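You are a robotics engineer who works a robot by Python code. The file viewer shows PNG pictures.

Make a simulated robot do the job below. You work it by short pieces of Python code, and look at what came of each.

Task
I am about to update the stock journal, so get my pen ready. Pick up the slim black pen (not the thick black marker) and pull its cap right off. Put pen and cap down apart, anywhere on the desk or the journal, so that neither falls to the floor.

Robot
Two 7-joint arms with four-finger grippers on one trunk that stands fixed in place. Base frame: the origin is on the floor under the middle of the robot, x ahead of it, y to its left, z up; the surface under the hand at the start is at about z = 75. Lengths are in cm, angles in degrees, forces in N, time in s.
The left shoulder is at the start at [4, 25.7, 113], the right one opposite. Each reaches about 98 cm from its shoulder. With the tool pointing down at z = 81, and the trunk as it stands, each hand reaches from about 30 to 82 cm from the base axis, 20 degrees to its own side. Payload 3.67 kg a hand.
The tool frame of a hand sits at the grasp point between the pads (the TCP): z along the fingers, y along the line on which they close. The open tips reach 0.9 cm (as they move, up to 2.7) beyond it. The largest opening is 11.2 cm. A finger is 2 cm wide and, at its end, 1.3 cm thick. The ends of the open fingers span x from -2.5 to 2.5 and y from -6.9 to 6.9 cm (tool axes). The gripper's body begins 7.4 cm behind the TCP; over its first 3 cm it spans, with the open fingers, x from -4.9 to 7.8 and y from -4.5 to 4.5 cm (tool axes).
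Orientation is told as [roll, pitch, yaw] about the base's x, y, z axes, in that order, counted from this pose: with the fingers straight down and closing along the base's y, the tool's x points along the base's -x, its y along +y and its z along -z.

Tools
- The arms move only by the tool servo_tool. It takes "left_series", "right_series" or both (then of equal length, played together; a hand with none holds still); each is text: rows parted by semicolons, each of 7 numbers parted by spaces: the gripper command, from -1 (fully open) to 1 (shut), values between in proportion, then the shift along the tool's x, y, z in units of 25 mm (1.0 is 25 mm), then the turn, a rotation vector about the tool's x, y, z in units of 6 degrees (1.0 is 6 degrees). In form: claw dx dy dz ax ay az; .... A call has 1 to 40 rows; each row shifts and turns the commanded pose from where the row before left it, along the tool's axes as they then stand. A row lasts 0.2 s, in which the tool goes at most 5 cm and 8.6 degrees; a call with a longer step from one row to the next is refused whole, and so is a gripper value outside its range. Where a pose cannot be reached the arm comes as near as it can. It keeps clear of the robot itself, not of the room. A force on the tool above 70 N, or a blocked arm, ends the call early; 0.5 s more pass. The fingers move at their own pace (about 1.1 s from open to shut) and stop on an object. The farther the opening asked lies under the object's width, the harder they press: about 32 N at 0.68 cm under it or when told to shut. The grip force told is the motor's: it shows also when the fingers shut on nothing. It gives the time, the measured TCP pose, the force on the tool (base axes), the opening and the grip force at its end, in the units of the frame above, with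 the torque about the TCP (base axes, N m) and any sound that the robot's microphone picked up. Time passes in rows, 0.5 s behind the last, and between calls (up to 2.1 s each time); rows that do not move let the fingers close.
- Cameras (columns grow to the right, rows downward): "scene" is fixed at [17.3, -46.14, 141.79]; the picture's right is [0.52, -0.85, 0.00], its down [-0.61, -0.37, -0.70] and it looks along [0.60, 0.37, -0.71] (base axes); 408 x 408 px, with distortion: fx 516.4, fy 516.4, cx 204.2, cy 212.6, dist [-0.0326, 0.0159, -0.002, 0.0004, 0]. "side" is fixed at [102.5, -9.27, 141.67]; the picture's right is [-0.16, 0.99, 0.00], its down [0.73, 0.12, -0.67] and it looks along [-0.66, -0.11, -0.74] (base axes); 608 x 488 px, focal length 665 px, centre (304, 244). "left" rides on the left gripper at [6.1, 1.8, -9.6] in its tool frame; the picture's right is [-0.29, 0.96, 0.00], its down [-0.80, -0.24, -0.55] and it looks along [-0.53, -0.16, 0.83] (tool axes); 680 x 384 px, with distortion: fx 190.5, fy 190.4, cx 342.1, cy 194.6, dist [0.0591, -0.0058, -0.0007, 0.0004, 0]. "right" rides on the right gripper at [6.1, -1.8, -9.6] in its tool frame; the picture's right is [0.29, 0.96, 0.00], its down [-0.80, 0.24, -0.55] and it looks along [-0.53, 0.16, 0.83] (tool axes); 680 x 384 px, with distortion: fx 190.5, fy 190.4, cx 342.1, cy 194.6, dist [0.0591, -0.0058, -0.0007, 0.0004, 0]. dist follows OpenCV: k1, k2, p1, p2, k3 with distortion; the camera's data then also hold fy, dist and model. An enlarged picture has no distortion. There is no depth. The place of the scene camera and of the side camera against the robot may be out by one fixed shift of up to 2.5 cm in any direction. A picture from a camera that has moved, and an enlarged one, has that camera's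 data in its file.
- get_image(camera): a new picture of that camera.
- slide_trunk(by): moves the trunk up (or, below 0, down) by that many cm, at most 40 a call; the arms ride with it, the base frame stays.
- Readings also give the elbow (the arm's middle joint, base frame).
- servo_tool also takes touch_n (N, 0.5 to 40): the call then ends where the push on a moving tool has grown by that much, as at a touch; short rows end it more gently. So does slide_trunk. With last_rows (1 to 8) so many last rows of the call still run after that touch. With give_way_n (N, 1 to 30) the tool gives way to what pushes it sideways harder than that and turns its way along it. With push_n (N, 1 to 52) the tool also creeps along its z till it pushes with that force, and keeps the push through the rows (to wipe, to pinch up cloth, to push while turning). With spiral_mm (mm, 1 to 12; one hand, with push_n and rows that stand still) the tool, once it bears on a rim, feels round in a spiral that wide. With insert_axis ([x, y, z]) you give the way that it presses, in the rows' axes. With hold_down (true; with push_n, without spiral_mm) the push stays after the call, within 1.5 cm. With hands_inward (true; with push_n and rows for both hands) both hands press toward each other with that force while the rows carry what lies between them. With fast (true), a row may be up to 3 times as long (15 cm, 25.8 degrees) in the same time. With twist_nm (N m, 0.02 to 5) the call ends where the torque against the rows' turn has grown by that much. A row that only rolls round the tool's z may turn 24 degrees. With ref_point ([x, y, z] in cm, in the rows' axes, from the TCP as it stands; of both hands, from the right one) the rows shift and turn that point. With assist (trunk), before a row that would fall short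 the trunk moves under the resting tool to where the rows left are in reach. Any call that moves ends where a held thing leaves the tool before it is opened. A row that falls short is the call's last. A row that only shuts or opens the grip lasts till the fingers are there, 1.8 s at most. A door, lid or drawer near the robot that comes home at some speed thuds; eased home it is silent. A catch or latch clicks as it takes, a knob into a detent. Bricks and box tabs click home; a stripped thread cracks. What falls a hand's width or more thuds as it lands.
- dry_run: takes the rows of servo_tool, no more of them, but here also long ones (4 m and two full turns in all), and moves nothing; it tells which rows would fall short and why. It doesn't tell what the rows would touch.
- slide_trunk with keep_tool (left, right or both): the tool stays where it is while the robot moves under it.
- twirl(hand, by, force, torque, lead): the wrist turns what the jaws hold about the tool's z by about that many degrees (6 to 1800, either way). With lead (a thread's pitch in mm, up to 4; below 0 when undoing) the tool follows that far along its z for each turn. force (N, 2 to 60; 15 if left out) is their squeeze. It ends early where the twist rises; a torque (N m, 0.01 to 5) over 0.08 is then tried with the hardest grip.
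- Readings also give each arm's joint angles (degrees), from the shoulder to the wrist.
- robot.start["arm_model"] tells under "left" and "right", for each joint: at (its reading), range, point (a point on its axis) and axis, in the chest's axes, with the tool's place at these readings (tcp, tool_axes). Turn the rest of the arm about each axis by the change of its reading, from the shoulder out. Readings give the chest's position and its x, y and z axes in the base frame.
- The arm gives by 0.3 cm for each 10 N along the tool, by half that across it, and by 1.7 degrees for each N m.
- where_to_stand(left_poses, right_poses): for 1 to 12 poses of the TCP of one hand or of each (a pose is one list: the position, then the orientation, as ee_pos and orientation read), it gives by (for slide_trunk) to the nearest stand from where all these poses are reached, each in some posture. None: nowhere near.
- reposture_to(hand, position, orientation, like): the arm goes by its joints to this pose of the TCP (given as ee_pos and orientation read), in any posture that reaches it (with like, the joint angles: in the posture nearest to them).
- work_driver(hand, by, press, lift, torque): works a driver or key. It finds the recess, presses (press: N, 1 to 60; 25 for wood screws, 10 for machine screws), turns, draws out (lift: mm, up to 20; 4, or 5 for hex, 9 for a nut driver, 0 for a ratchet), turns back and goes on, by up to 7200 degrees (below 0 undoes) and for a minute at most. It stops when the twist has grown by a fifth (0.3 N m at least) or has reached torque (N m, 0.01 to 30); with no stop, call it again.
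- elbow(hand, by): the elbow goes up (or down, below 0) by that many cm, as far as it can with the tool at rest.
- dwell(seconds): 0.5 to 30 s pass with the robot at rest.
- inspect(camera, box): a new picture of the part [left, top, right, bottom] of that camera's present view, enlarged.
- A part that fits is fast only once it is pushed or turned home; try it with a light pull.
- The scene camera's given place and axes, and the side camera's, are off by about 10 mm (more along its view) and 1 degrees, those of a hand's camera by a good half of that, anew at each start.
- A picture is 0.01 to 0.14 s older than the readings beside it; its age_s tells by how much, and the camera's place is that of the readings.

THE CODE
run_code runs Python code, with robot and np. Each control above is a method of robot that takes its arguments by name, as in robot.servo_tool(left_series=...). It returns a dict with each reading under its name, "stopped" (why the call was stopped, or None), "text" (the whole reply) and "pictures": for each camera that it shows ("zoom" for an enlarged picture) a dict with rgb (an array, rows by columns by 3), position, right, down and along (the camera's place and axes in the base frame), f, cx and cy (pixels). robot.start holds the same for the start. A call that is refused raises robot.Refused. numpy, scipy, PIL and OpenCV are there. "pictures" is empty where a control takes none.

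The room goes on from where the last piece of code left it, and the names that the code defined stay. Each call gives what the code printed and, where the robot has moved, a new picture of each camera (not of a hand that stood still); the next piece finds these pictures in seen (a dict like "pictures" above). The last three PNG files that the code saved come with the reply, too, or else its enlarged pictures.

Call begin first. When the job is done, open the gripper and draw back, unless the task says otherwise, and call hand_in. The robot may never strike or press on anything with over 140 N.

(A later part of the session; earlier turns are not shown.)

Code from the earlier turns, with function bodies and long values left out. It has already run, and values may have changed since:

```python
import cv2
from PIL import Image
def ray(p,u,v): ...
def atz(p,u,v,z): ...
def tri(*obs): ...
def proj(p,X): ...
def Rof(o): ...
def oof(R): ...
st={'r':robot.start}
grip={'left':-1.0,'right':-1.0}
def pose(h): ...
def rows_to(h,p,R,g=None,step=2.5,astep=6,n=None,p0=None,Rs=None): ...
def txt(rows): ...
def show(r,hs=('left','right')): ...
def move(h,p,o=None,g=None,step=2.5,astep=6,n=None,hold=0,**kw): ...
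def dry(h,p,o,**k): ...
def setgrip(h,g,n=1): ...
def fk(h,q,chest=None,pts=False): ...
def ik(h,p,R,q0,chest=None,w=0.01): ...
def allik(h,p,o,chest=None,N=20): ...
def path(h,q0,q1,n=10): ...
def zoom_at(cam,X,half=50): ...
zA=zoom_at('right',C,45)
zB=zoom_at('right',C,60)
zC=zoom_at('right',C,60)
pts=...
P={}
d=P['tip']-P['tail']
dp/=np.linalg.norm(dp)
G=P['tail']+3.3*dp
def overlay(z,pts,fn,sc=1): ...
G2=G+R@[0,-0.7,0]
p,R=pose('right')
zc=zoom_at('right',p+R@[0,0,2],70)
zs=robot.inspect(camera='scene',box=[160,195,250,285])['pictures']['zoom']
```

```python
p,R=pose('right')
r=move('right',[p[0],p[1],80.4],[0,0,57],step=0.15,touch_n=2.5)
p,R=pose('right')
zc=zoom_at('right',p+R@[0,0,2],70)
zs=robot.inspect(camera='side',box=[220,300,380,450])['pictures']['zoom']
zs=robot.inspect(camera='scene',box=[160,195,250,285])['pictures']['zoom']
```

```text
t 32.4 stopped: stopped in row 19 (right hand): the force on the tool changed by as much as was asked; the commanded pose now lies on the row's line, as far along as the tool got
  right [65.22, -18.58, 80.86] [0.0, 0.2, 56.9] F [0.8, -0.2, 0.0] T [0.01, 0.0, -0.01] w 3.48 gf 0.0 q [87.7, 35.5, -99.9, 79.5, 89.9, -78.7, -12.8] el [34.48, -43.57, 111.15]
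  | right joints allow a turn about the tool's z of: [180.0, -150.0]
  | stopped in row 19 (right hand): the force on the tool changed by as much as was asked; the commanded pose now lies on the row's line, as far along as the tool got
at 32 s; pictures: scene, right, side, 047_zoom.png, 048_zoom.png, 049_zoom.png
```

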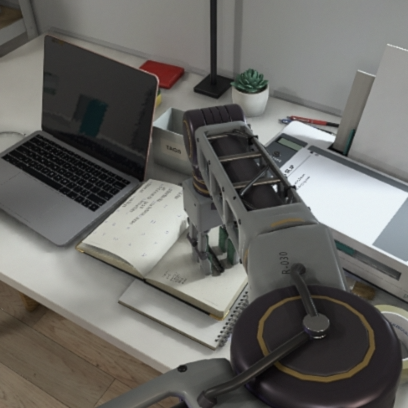

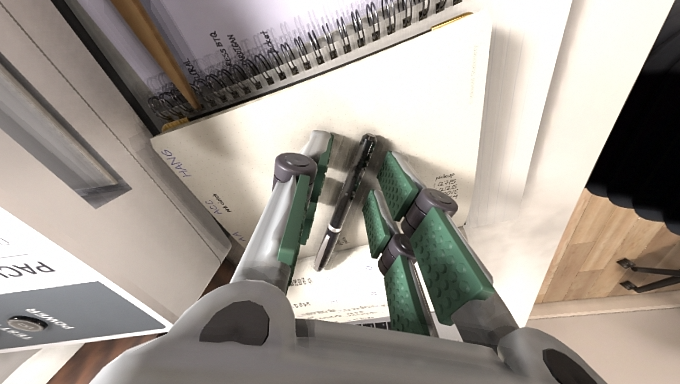

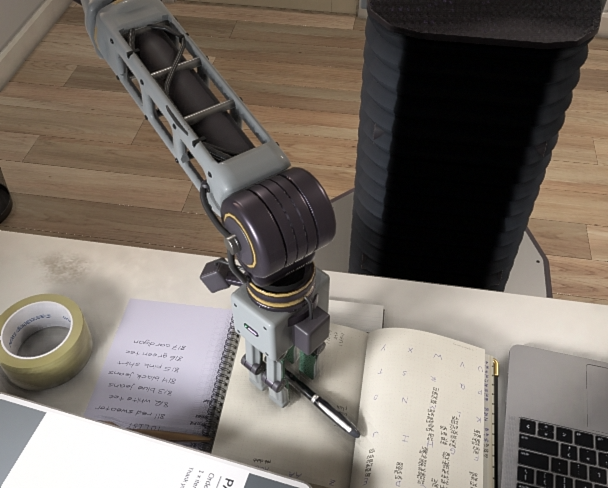

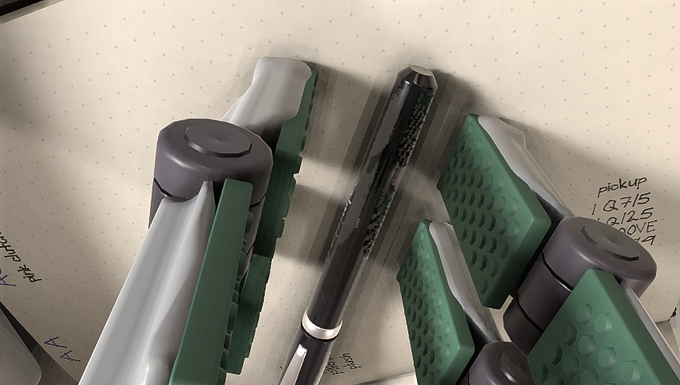

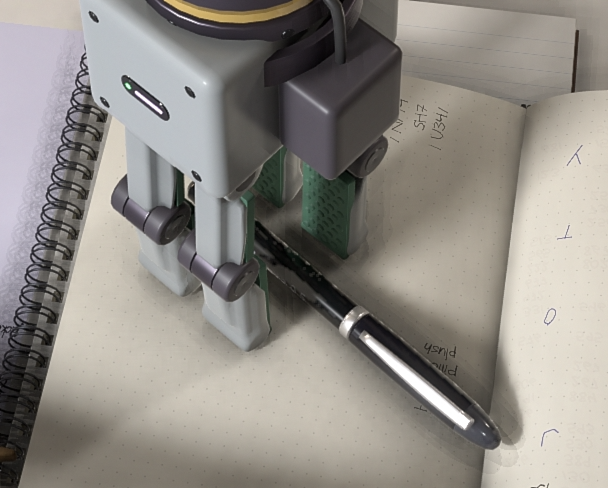

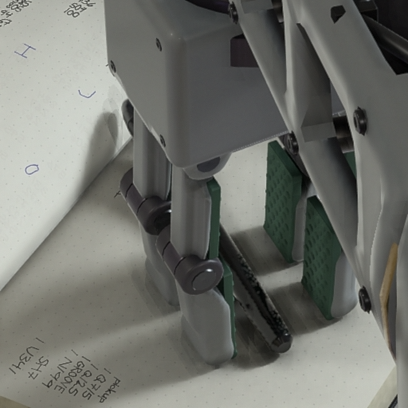

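```python
robot.servo_tool(right_series='0.375 0 0 -0.04 0 0 0')
rows=[[g,0,0,0,0,0,0] for g in (0.55,0.7,0.8,1,1)]
grip['right']=1
r=robot.servo_tool(right_series=txt(rows));st['r']=r;show(r,('right',))
p,R=pose('right')
zc=zoom_at('right',p+R@[0,0,2],70)
zs=robot.inspect(camera='side',box=[220,300,380,450])['pictures']['zoom']
zs=robot.inspect(camera='scene',box=[160,195,250,285])['pictures']['zoom']
```

```text
t 34.7 stopped: None
  right [65.28, -18.66, 80.9] [-0.1, 0.1, 57.1] F [0.1, -0.1, -0.8] T [-0.01, 0.02, -0.01] w 1.07 gf 32.4 q [87.7, 35.5, -99.8, 79.5, 89.9, -78.7, -12.9] el [34.48, -43.57, 111.15]
  | right joints allow a turn about the tool's z of: [180.0, -150.0]
at 35 s; pictures: scene, right, side, 054_zoom.png, 055_zoom.png, 056_zoom.png
```

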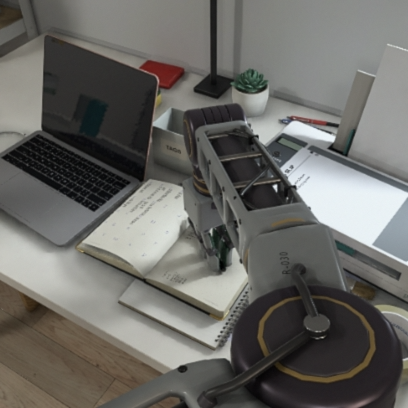

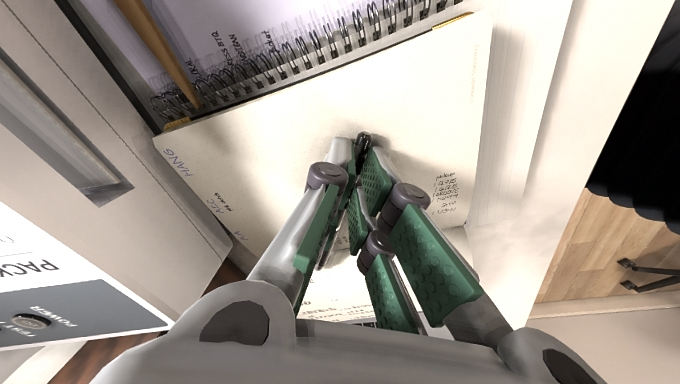

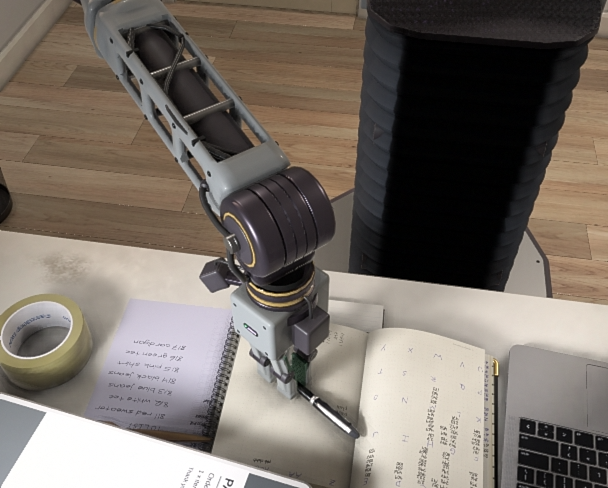

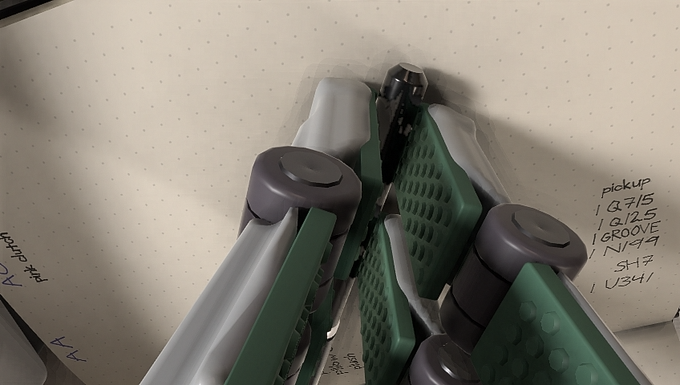

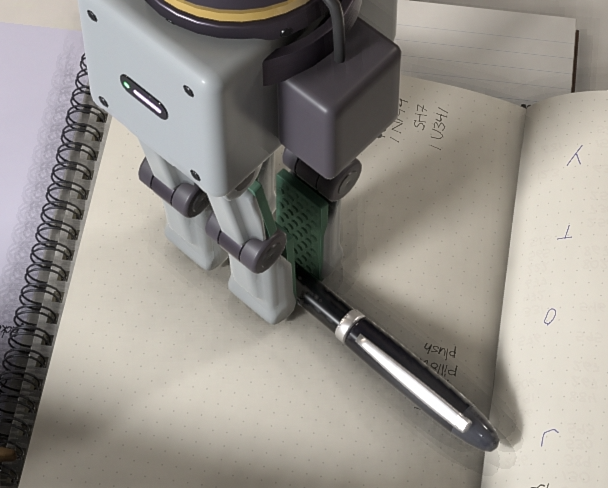

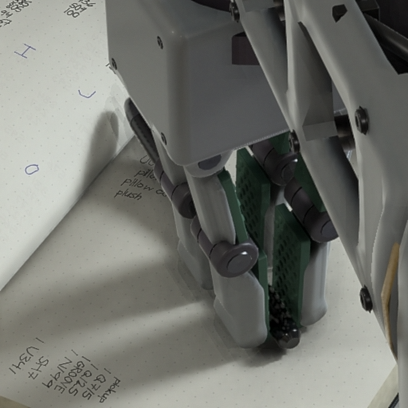

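```python
p,R=pose('right')
move('right',[p[0],p[1],86],[0,0,57],step=0.8)
move('right',[59,-20,89],[0,0,90],step=1.5,astep=4)
p,R=pose('right')
zs=zoom_at('side',p+R@[-4,0,2],70)
zl=zoom_at('left',p+R@[-4,0,2],40)
zz=zoom_at('scene',p+R@[-4,0,2],60)
```

```text
t 36.5 stopped: None
  right [65.2, -18.41, 86.07] [-0.1, 0.1, 57.1] F [0.3, -0.1, -0.2] T [0.02, 0.0, -0.01] w 1.07 gf 31.6 q [90.7, 36.6, -97.2, 81.3, 91.3, -83.3, -12.4] el [33.93, -44.15, 112.77]
  | right joints allow a turn about the tool's z of: [180.0, -150.0]
t 38.7 stopped: None
  right [58.94, -20.09, 89.06] [0.0, 0.0, 89.8] F [-0.5, 0.4, 0.4] T [0.0, 0.0, 0.04] w 1.07 gf 31.7 q [92.2, 46.2, -95.4, 96.9, 90.8, -86.0, -39.2] el [30.78, -48.96, 114.41]
  | right joints allow a turn about the tool's z of: [210.0, -130.0]
at 39 s; pictures: scene, right, side, 061_zoom.png, 063_zoom.png, 065_zoom.png
```

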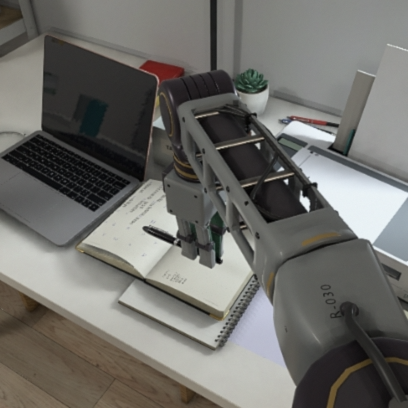

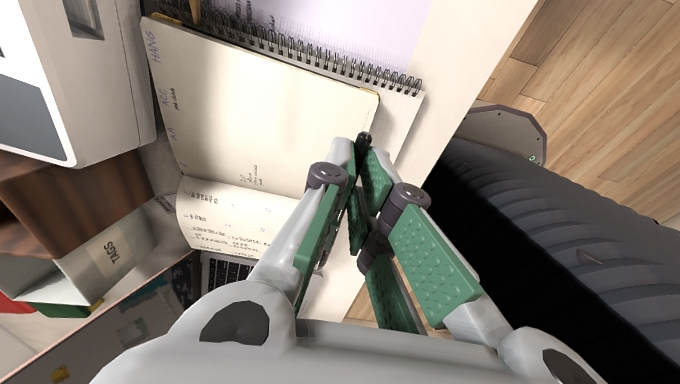

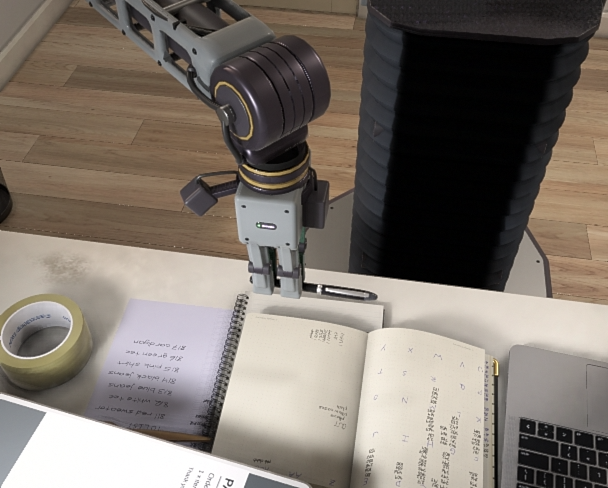

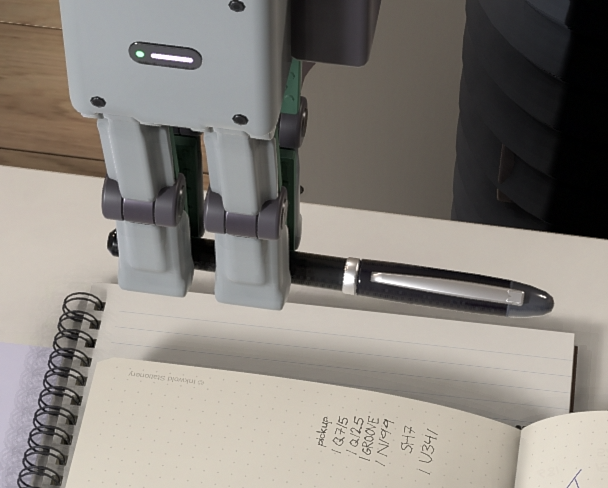

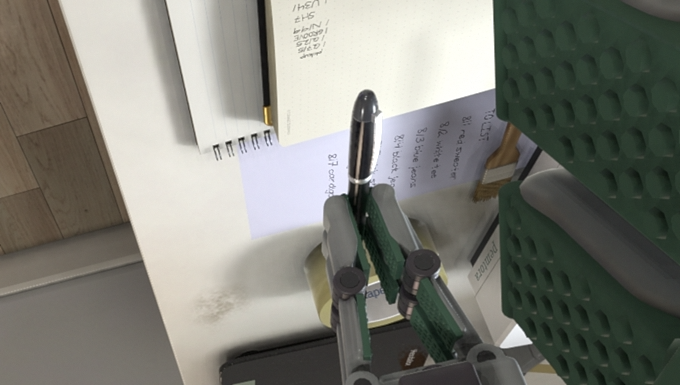

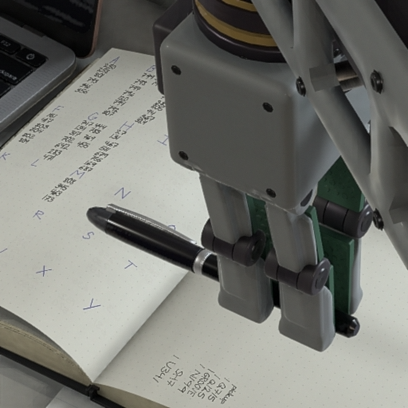

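```python
p,R=pose('right')
def atx(pp,u,v,x):
    o,d=ray(pp,u,v); return o+d*(x-o[0])/d[0]
for n,a,b,c in [('tail',(108,241),(357,327),None),('ring',(352,276),(202,262),(360,181)),('tip',(553,303),(88,214),(366,96))]:
    print(n,tri((zs,*a),(zz,*b)),atx(zs,*a,59), atx(zl,*c,59) if c else '', atz(zl,*c,86.9) if c else '')
print('finger outer tips',[atx(zs,*a,59+1.8) for a in [(120,290),(186,296),(218,303),(285,310)]])
for t in (15,20,25,30):
    RL=Rof([0,-t,-90]);c=np.array([59,-12.3,86.9]);pl=c-RL@[0,0,1.3]
    print(t,pl);dry('left',pl,RL,g=0.375)
```

```text
tail (array([ 58.08, -23.28,  84.5 ]), [0.74, 0.74]) [ 59.   -22.24  86.09]  
ring (array([ 58.02, -15.48,  84.14]), [0.75, 0.75]) [ 59.   -14.65  85.91] [ 59.   -13.17  88.31] [ 59.56 -15.52  86.9 ]
tip (array([57.96, -9.23, 83.87]), [0.85, 0.85]) [59.   -8.5  85.84] [59.   -7.29 87.98] [59.43 -8.8  86.9 ]
finger outer tips [array([ 60.8 , -21.48,  86.09]), array([ 60.8 , -19.44,  86.21]), array([ 60.8 , -18.46,  86.07]), array([ 60.8 , -16.42,  86.16])]
15 [ 59.   -11.96  88.16]
every row is in reach
20 [ 59.   -11.86  88.12]
every row is in reach
25 [ 59.   -11.75  88.08]
every row is in reach
30 [ 59.   -11.65  88.03]
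every row is in reach
at 39 s; pictures: scene, side
```

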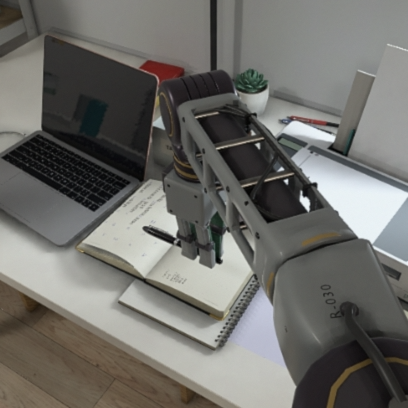

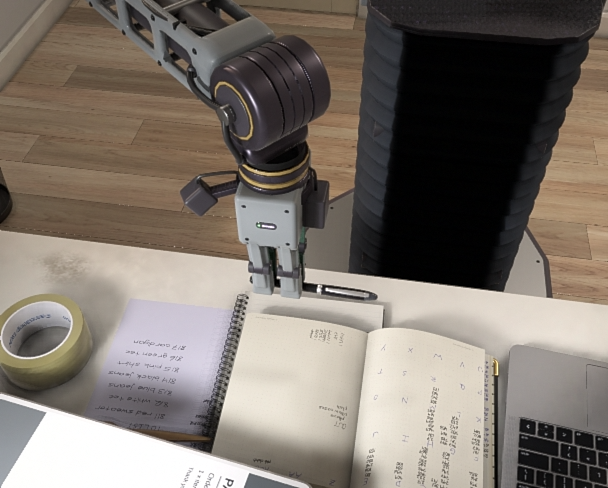

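```python
RL=Rof([0,-23,-90]);c=np.array([58.95,-12.7,86.85]);pl=c-RL@[0,0,1.3]
move('left',[57,0,99],RL,g=0.375)
move('left',pl-RL@[0,0,5],RL,step=1.5)
zs=zoom_at('side',c+[0,0,4],90)
zl=zoom_at('left',c,70)
zz=zoom_at('scene',c+[0,0,4],70)
```

```text
t 40.8 stopped: None
  left [56.9, 0.05, 99.07] [-0.2, -22.8, -90.0] F [0.3, 0.3, 0.0] T [-0.01, -0.03, 0.04] w 3.46 gf 0.0 q [88.2, 32.6, -78.6, 95.2, 99.8, -80.2, -27.6] el [35.43, 42.18, 112.74]
  | left joints allow a turn about the tool's z of: [140.0, -200.0]
t 43.2 stopped: None
  left [59.02, -10.39, 92.74] [-0.1, -23.1, -90.0] F [-0.3, -1.3, 1.6] T [0.0, -0.03, 0.01] w 3.46 gf 0.0 q [85.6, 17.2, -83.0, 82.1, 95.1, -74.1, -26.6] el [38.55, 33.02, 110.33]
  | left joints allow a turn about the tool's z of: [140.0, -200.0]
at 43 s; pictures: scene, left, side, 075_zoom.png, 077_zoom.png, 079_zoom.png
```

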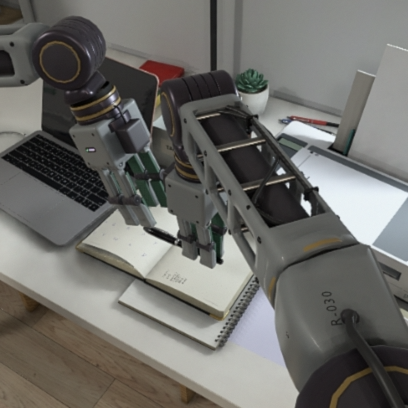

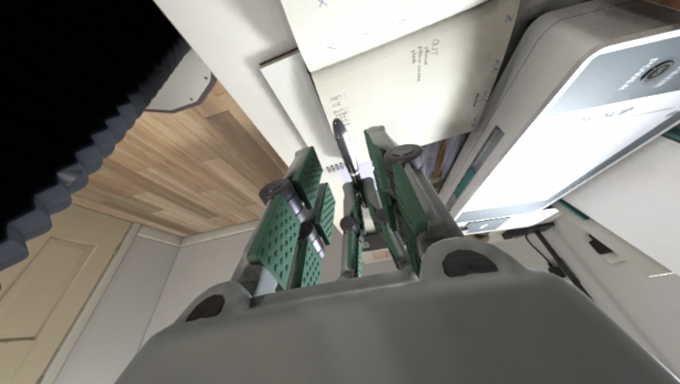

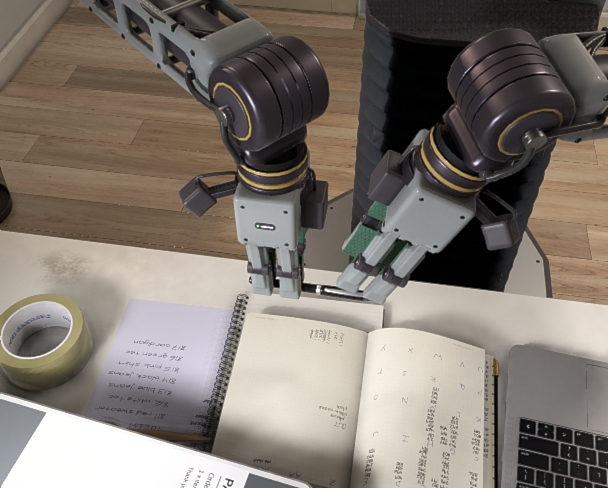

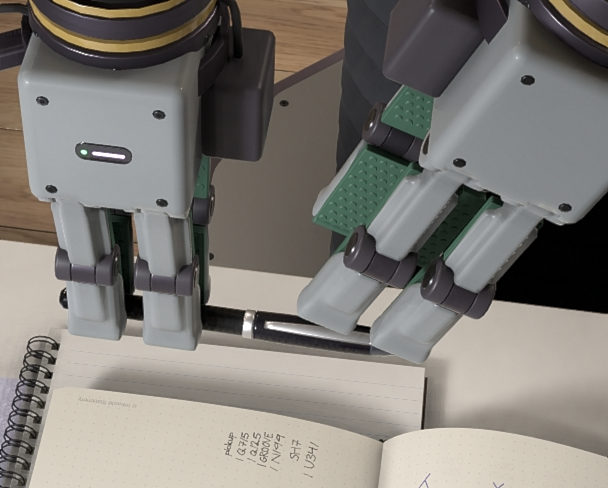

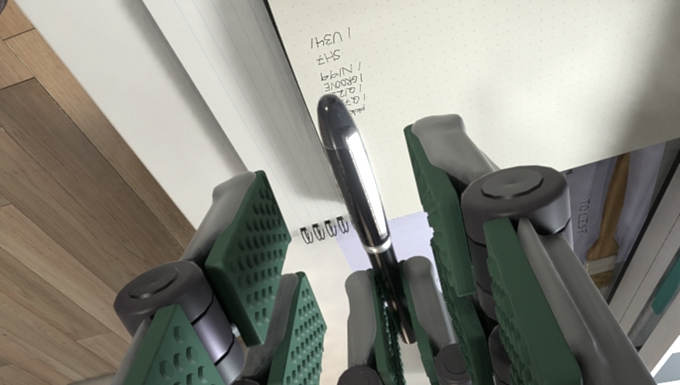

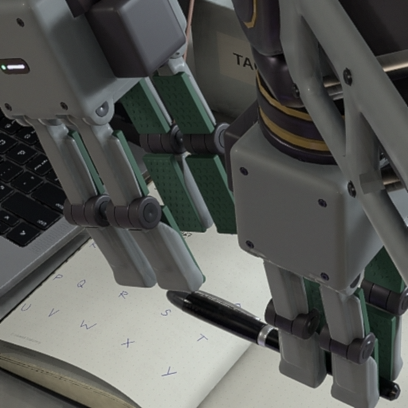

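```python
r=move('left',pl,RL,step=0.5,touch_n=4)
show(r,('right',))
zs=zoom_at('side',c+[0,0,4],80)
zl=zoom_at('left',c,70)
zz=zoom_at('scene',c+[0,0,3],60)
```

```text
t 46.4 stopped: None
  left [59.06, -11.99, 87.97] [0.2, -22.9, -90.2] F [-0.5, 0.1, 1.7] T [0.01, 0.04, 0.01] w 3.46 gf 0.1 q [82.2, 14.7, -84.9, 80.1, 91.6, -70.9, -26.8] el [38.39, 31.3, 107.99]
  | left joints allow a turn about the tool's z of: [140.0, -200.0]
t 46.4 stopped: None
  right [58.93, -20.16, 89.01] [0.1, 0.0, 89.7] F [-0.1, -0.5, -0.7] T [-0.02, -0.01, -0.03] w 1.07 gf 31.4 q [93.0, 46.2, -94.8, 97.0, 91.5, -87.1, -39.1] el [30.65, -49.02, 113.34]
  | left joints allow a turn about the tool's z of: [140.0, -200.0]
at 46 s; pictures: scene, left, side, 083_zoom.png, 085_zoom.png, 087_zoom.png
```

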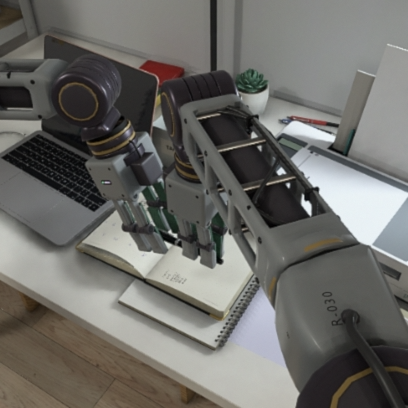

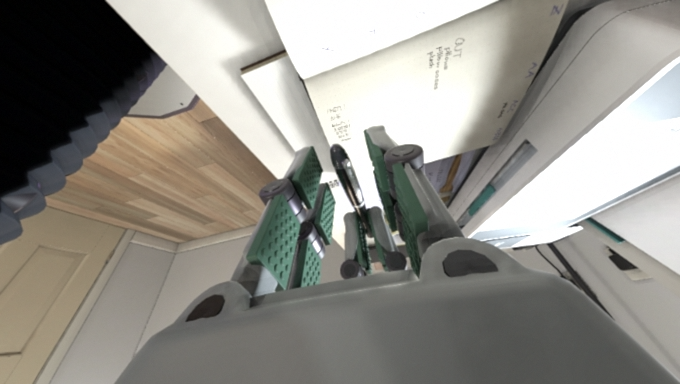

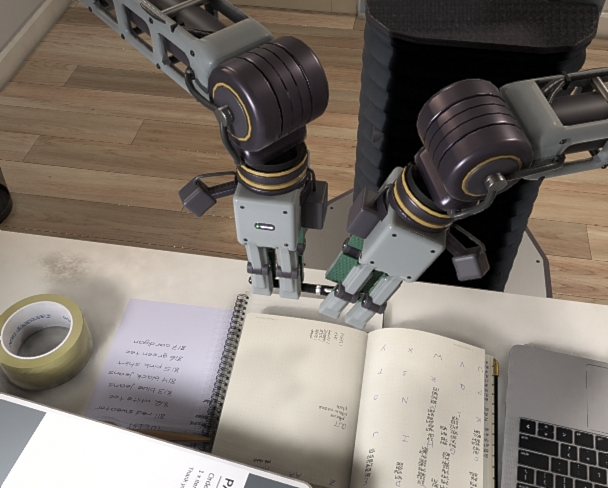

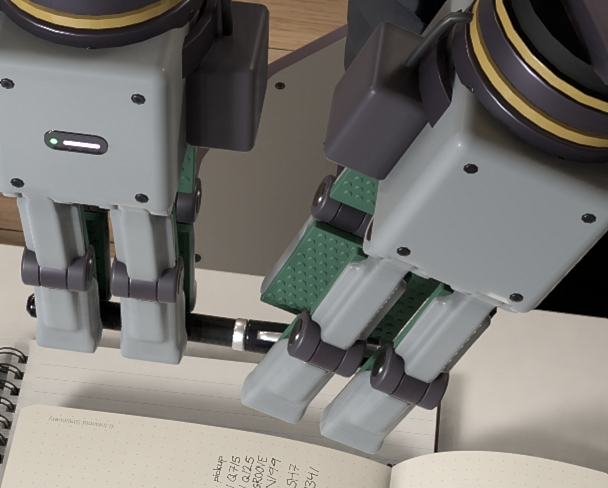

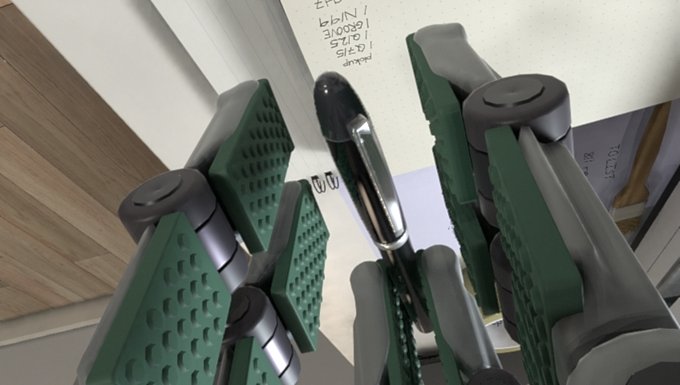

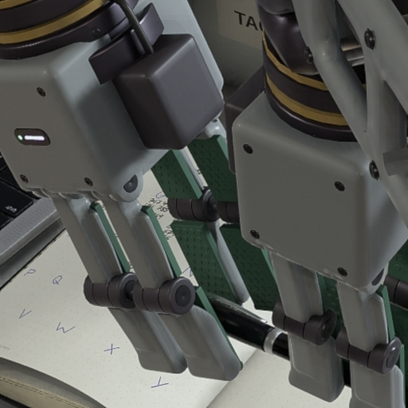

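```python
rows=[[g,0,0,0,0,0,0] for g in (0.5,0.6,0.68,0.74,0.8,1,1,1)]
grip['left']=1
r=robot.servo_tool(left_series=txt(rows));st['r']=r;show(r)
zs=zoom_at('side',c+[0,-2,1],50)
zl=zoom_at('left',c,70)
zz=zoom_at('scene',c+[0,0,3],45)
```

```text
t 49.0 stopped: None
  left [59.05, -12.04, 87.99] [0.0, -23.1, -90.1] F [-1.8, -0.7, 0.7] T [-0.03, 0.04, -0.12] w 1.25 gf 29.2 q [82.1, 14.8, -84.7, 80.0, 91.7, -70.9, -26.7] el [38.65, 31.34, 107.93]
  right [58.96, -20.15, 88.99] [0.1, 0.0, 89.7] F [1.2, 0.7, -1.6] T [-0.02, -0.06, 0.02] w 1.07 gf 32.2 q [92.9, 46.2, -94.9, 97.0, 91.4, -87.0, -39.1] el [30.65, -49.02, 113.34]
  | left joints allow a turn about the tool's z of: [140.0, -200.0]
at 49 s; pictures: scene, left, side, 091_zoom.png, 093_zoom.png, 095_zoom.png
```

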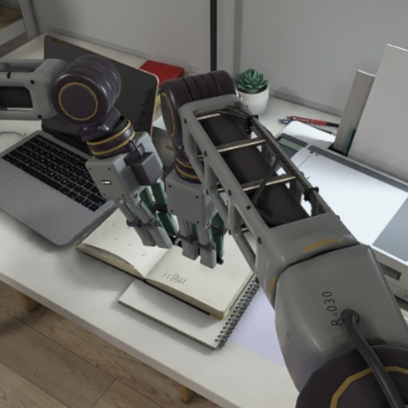

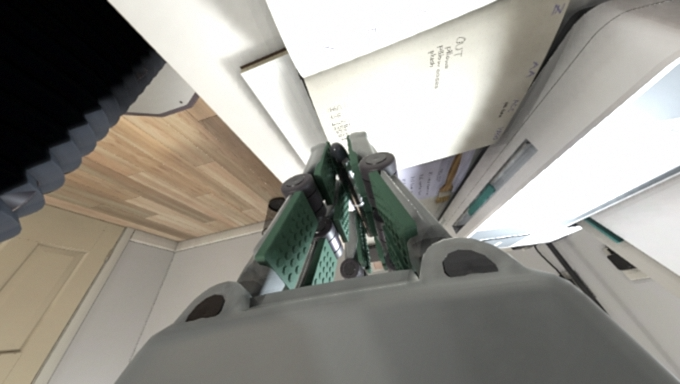

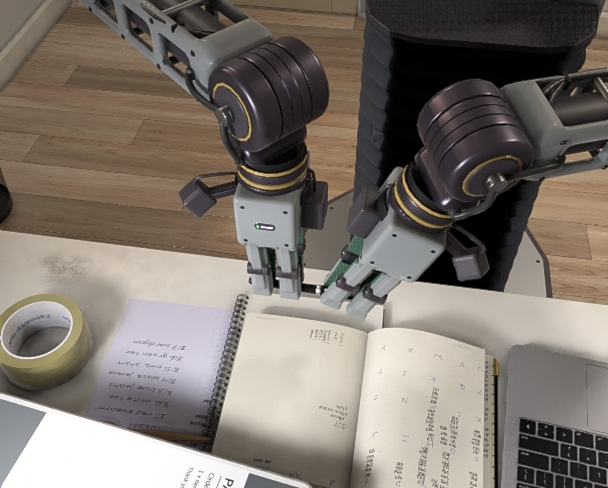

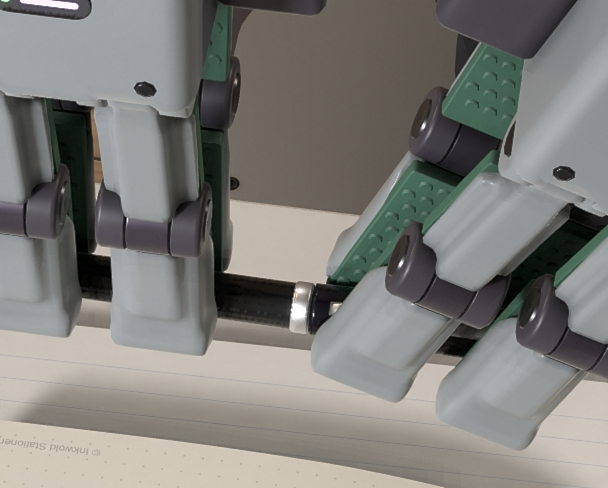

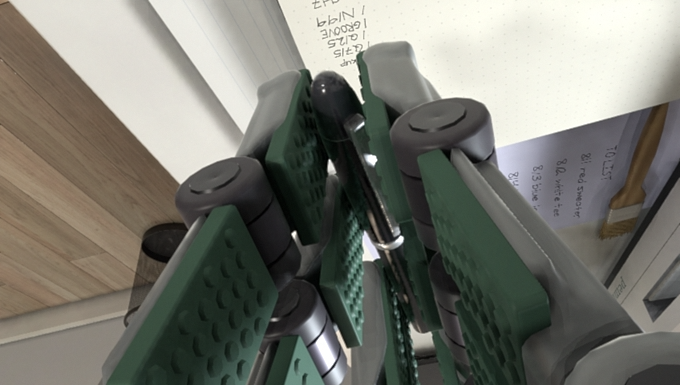

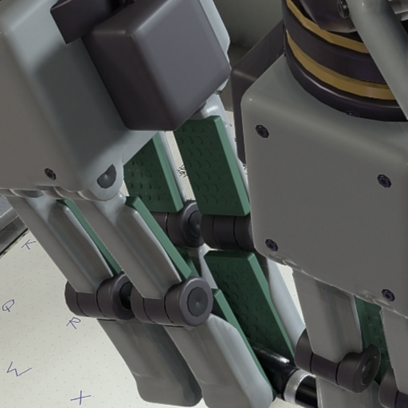

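```python
p,R=pose('left')
ax=np.array([0.004,1,-0.015]);ax/=np.linalg.norm(ax)
r=move('left',p+1.2*ax,R,step=0.15,hold=2);show(r,('right',))
zs=zoom_at('side',c+[0,-2,1],50)
```

```text
t 51.4 stopped: None
  left [59.08, -10.79, 87.91] [0.1, -22.9, -89.7] F [-0.7, 0.5, 0.4] T [0.02, -0.01, 0.04] w 1.25 gf 30.1 q [81.8, 16.6, -84.5, 81.7, 91.5, -71.0, -26.6] el [38.21, 32.75, 107.84]
  | left joints allow a turn about the tool's z of: [140.0, -200.0]
  | heard: pop
t 51.4 stopped: None
  right [59.03, -20.25, 89.07] [0.1, -0.1, 89.8] F [0.7, 0.2, 0.0] T [0.0, -0.03, 0.0] w 1.07 gf 31.3 q [92.9, 46.3, -94.8, 97.0, 91.5, -87.0, -39.3] el [30.65, -49.02, 113.34]
  | left joints allow a turn about the tool's z of: [140.0, -200.0]
  | heard: pop
at 51 s; pictures: scene, left, side, 099_zoom.png
```

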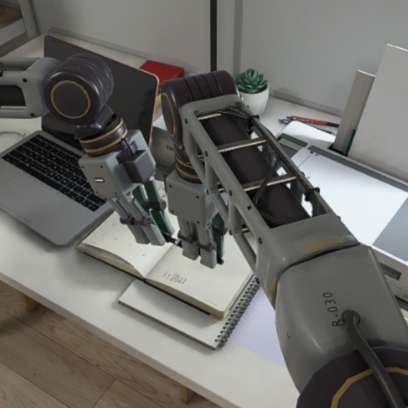

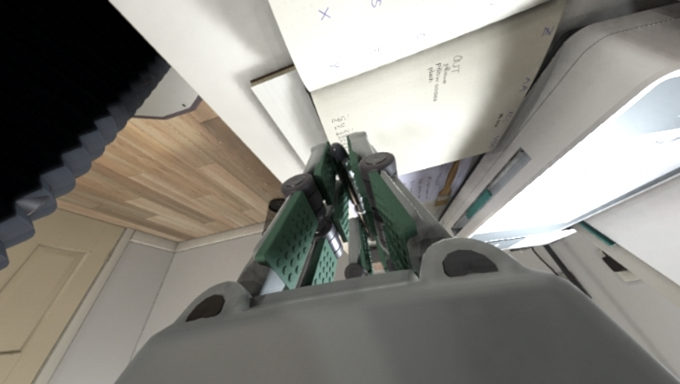

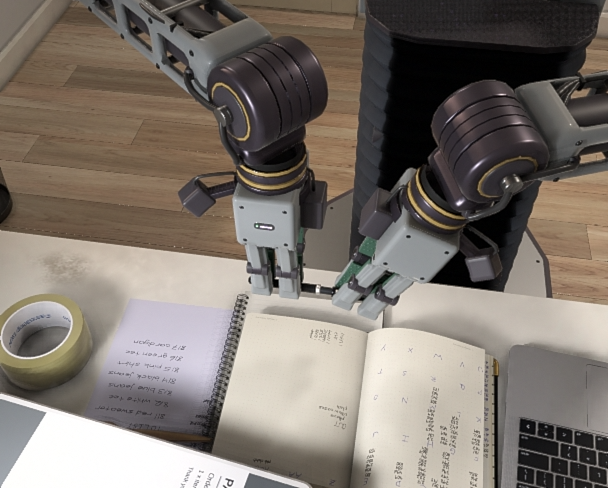

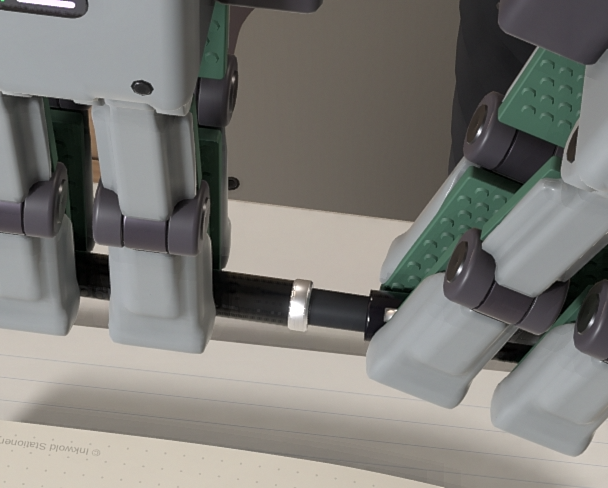

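```python
p,R=pose('left')
r=move('left',p+7.0*ax,R,step=0.4,hold=1);show(r,('right',))
zs=zoom_at('side',c+[0,2,0],85)
zz=zoom_at('scene',c+[0,3,1],55)
zl=zoom_at('left',c+[0,6,0],70)
```

```text
t 55.5 stopped: None
  left [58.98, -3.83, 87.94] [0.1, -22.9, -89.7] F [0.3, 0.2, -0.2] T [-0.01, 0.0, -0.02] w 1.25 gf 29.7 q [81.3, 26.6, -83.9, 88.8, 93.0, -71.6, -29.7] el [36.54, 38.35, 107.45]
  | left joints allow a turn about the tool's z of: [140.0, -200.0]
t 55.5 stopped: None
  right [59.03, -20.22, 89.07] [0.1, -0.1, 89.8] F [-0.5, 0.4, -0.2] T [0.0, -0.01, 0.0] w 1.07 gf 31.5 q [93.0, 46.3, -94.8, 96.9, 91.6, -87.1, -39.3] el [30.65, -49.02, 113.34]
  | left joints allow a turn about the tool's z of: [140.0, -200.0]
at 56 s; pictures: scene, left, side, 103_zoom.png, 105_zoom.png, 107_zoom.png
```

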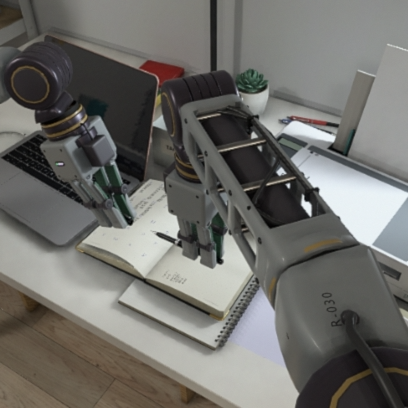

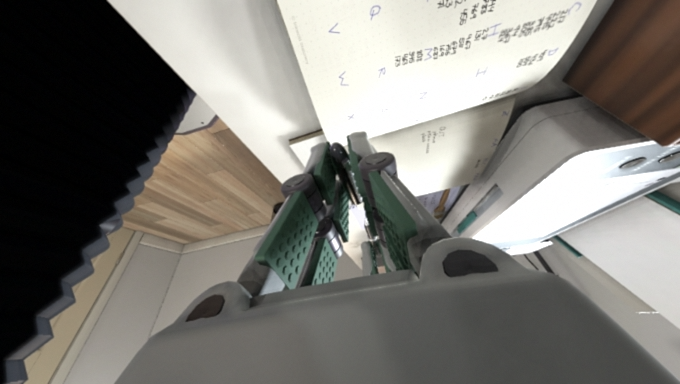

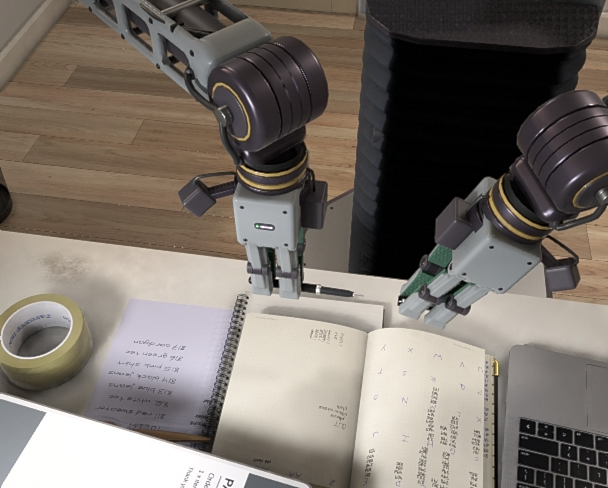

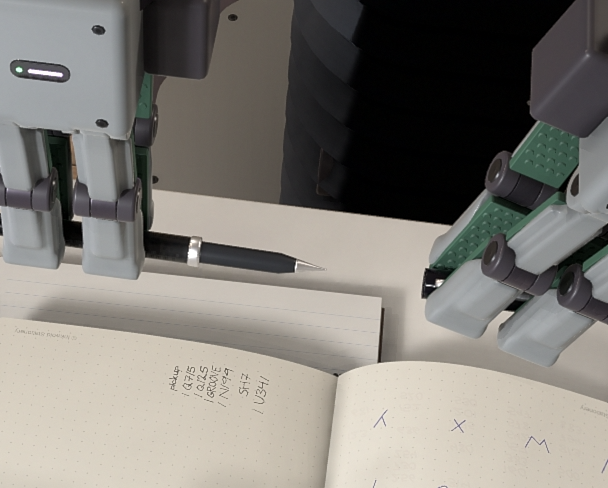

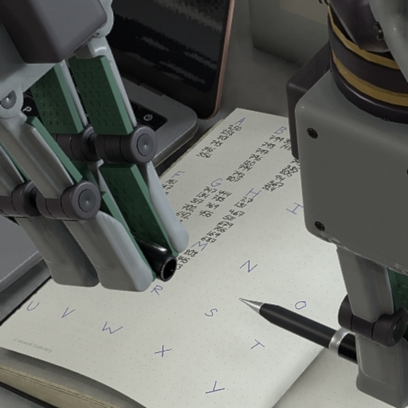

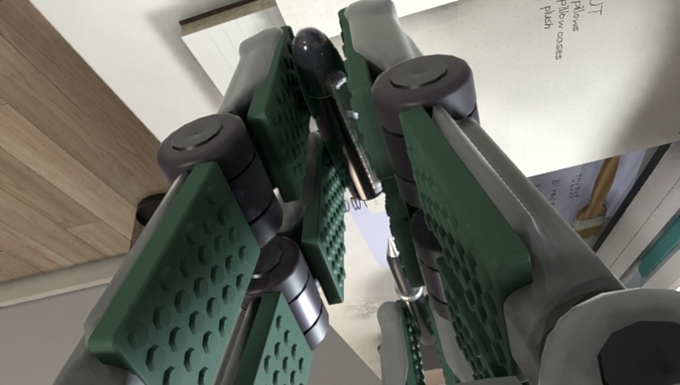

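```python
move('left',[56,4,95],Rof([0,-15,-90]),step=1.5)
zs1=robot.inspect(camera='side',box=[200,290,520,488])['pictures']['zoom']
zl1=zoom_at('left',[65,-5,78],80)
move('left',[61,6,95],Rof([0,-15,-90]),step=1.5)
zl2=zoom_at('left',[65,-5,78],80)
move('right',[65.0,-19.0,84],[0,0,57],step=1.2,astep=4)
```

```text
t 58.1 stopped: None
  left [56.0, 4.09, 95.04] [0.1, -15.3, -90.1] F [0.2, 0.3, -0.2] T [-0.01, 0.03, 0.0] w 1.25 gf 29.8 q [87.4, 35.9, -82.1, 98.8, 95.6, -82.9, -27.5] el [34.27, 43.91, 112.3]
  | left joints allow a turn about the tool's z of: [140.0, -200.0]
t 59.5 stopped: None
  left [61.06, 5.9, 94.89] [0.2, -14.5, -90.2] F [0.1, -0.8, 0.5] T [0.03, 0.02, 0.05] w 1.25 gf 30.0 q [89.0, 33.5, -83.1, 88.8, 97.0, -84.1, -34.9] el [35.13, 42.45, 112.05]
  | left joints allow a turn about the tool's z of: [130.0, -210.0]
t 62.4 stopped: None
  right [65.17, -18.84, 83.85] [-0.4, -0.1, 57.4] F [0.0, -0.5, 0.1] T [-0.01, -0.02, 0.0] w 1.07 gf 32.3 q [88.0, 37.2, -96.2, 81.8, 88.8, -82.1, -12.6] el [33.92, -44.17, 111.87]
  | right joints allow a turn about the tool's z of: [180.0, -150.0]
at 62 s; pictures: scene, right, left, side, 110_zoom.png, 112_zoom.png, 115_zoom.png
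```

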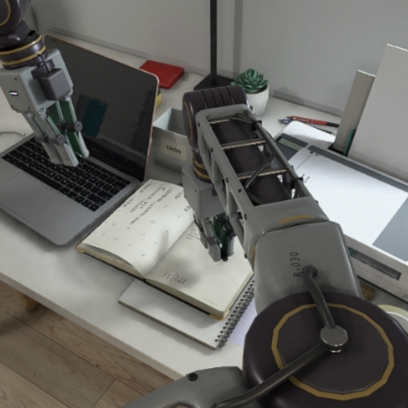

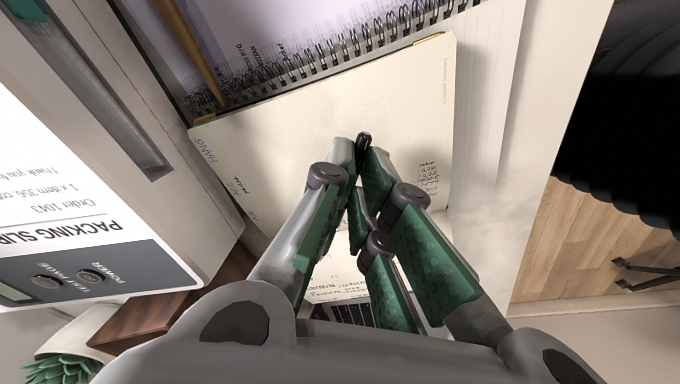

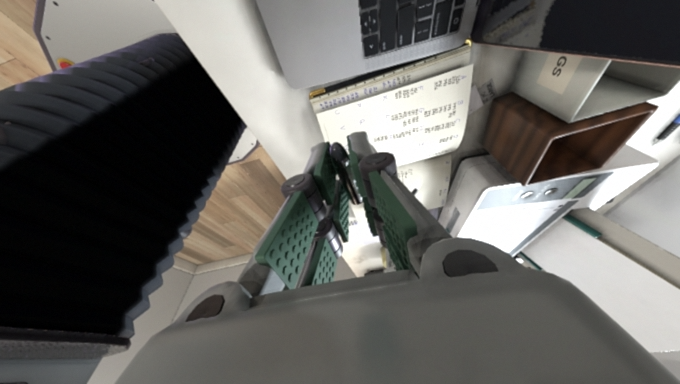

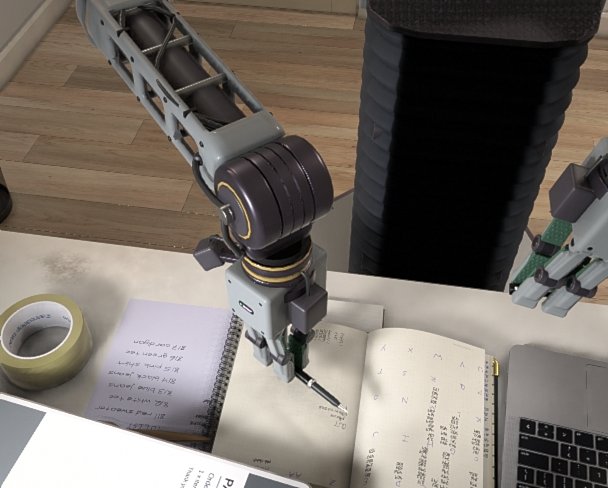

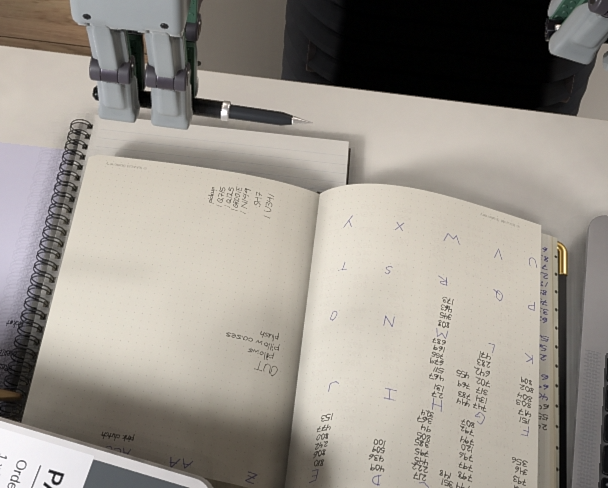

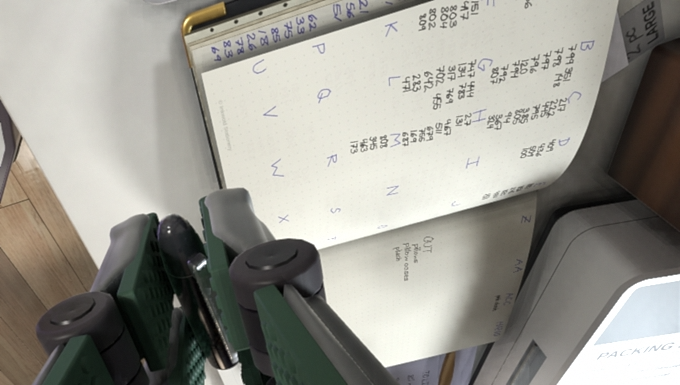

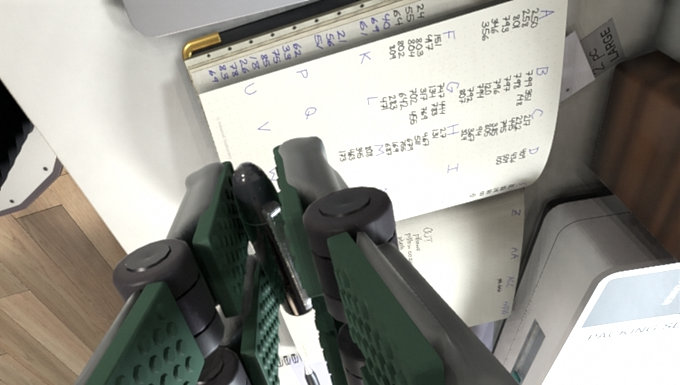

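```python
L={'U':[(533,262),(259,67),(250,89)],'V':[(499,255),(270,113),(263,126)],'W':[(452,238),(277,168),None],'X':[(399,227),(283,219),None],
'P':[(532,307),(319,48),(302,75)],'Q':[(499,297),(324,96),(310,114)],'R':[(443,281),(333,160),None],'S':[(388,270),(335,210),None],
'K':[(530,365),(391,30),(365,56)],'L':[(490,345),(393,81),(371,101)],'N':[(389,321),(393,191),None],'I':[(391,394),(473,162),(453,169)],
'OUT':[(266,370),(428,243),(427,235)],'Z':[(252,479),(526,219),(517,213)]}
for k,v in L.items():
    obs=[(z,*u) for z,u in zip((zs1,zl1,zl2),v) if u]
    print(k,tri(*obs), tri(*obs[1:])[0] if len(obs)==3 else '')
for k,v in {'Z':[(203,300),None,(162,322)],'AA':[(160,254),None,(113,262)],'pinkclutch':[(148,210),None,(100,201)],'OUTplush':[(355,253),(352,272),(347,268)],'Y':[(515,293),(556,322),(549,312)],'T':[(456,305),(480,340),(474,329)],'J':[(321,340),None,(304,370)]}.items():
    print(k,tri(*[(z,*u) for z,u in zip((zA,zB,zC),v) if u]))
```

```text
U (array([60.95,  3.44, 78.22]), [0.3, 0.23, 0.09]) [60.87  2.96 77.38]
V (array([61.06,  1.42, 78.68]), [0.32, 0.26, 0.06]) [60.99  0.83 77.79]
W (array([60.85, -1.29, 79.31]), [0.2, 0.2]) 
X (array([60.72, -4.37, 79.56]), [0.23, 0.23]) 
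P (array([63.81,  3.31, 78.1 ]), [0.37, 0.21, 0.17]) [63.74  3.   77.75]
Q (array([63.76,  1.36, 78.67]), [0.41, 0.25, 0.16]) [63.69  0.97 78.24]
R (array([63.79, -1.75, 79.36]), [0.24, 0.24]) 
S (array([63.68, -4.82, 79.51]), [0.21, 0.21]) 
K (array([67.21,  3.08, 77.84]), [0.5, 0.33, 0.18]) [67.21  2.65 77.34]
L (array([67.01,  0.97, 78.72]), [0.24, 0.17, 0.08]) [67.06  0.63 78.27]
N (array([66.91, -4.6 , 79.57]), [0.23, 0.23]) 
I (array([71.12, -4.29, 79.57]), [0.29, 0.19, 0.11]) [71.23 -4.73 79.17]
OUT (array([ 69.97, -10.9 ,  77.86]), [0.23, 0.12, 0.11]) [ 69.93 -11.06  77.81]
Z (array([ 76.13, -10.91,  77.97]), [0.28, 0.21, 0.09]) [ 76.5  -11.73  77.28]
Z (array([ 75.06, -11.72,  78.2 ]), [0.16, 0.16])
AA (array([ 74.77, -15.84,  79.32]), [0.09, 0.09])
pinkclutch (array([ 74.  , -18.31,  79.18]), [0.05, 0.05])
OUTplush (array([ 66.79, -11.47,  77.05]), [0.19, 0.12, 0.13])
Y (array([59.16, -7.54, 78.39]), [0.11, 0.04, 0.09])
T (array([62.38, -7.59, 78.39]), [0.1, 0.08, 0.05])
J (array([70.53, -6.64, 77.62]), [0.12, 0.12])
at 62 s; pictures: none, as the robot has not moved
```

```python
move('right',[65.2,-18.7,82],[0,0,57],step=0.6)
r=move('right',[65.2,-18.7,80.4],[0,0,57],step=0.1,touch_n=2)
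p,R=pose('right')
zc=zoom_at('right',p+R@[0,0,2],70)
zs=robot.inspect(camera='side',box=[220,300,380,450])['pictures']['zoom']
zz=robot.inspect(camera='scene',box=[160,195,250,285])['pictures']['zoom']
```

```text
t 63.8 stopped: None
  right [65.07, -18.75, 82.1] [0.2, 0.3, 56.6] F [0.7, 0.0, 0.5] T [0.01, -0.01, 0.01] w 1.07 gf 31.4 q [86.3, 36.4, -96.3, 80.3, 88.4, -81.2, -12.3] el [34.2, -44.07, 110.9]
  | right joints allow a turn about the tool's z of: [180.0, -150.0]
t 67.4 stopped: stopped in row 15 (right hand): the force on the tool changed by as much as was asked; the commanded pose now lies on the row's line, as far along as the tool got
  right [65.19, -18.7, 80.86] [0.0, -0.1, 57.0] F [0.1, -0.1, 0.5] T [-0.05, -0.01, -0.01] w 1.07 gf 31.7 q [85.3, 36.1, -96.3, 79.8, 87.8, -80.1, -13.0] el [34.34, -43.67, 110.25]
  | right joints allow a turn about the tool's z of: [180.0, -150.0]
  | stopped in row 15 (right hand): the force on the tool changed by as much as was asked; the commanded pose now lies on the row's line, as far along as the tool got
at 67 s; pictures: scene, right, side, 121_zoom.png, 122_zoom.png, 123_zoom.png
```

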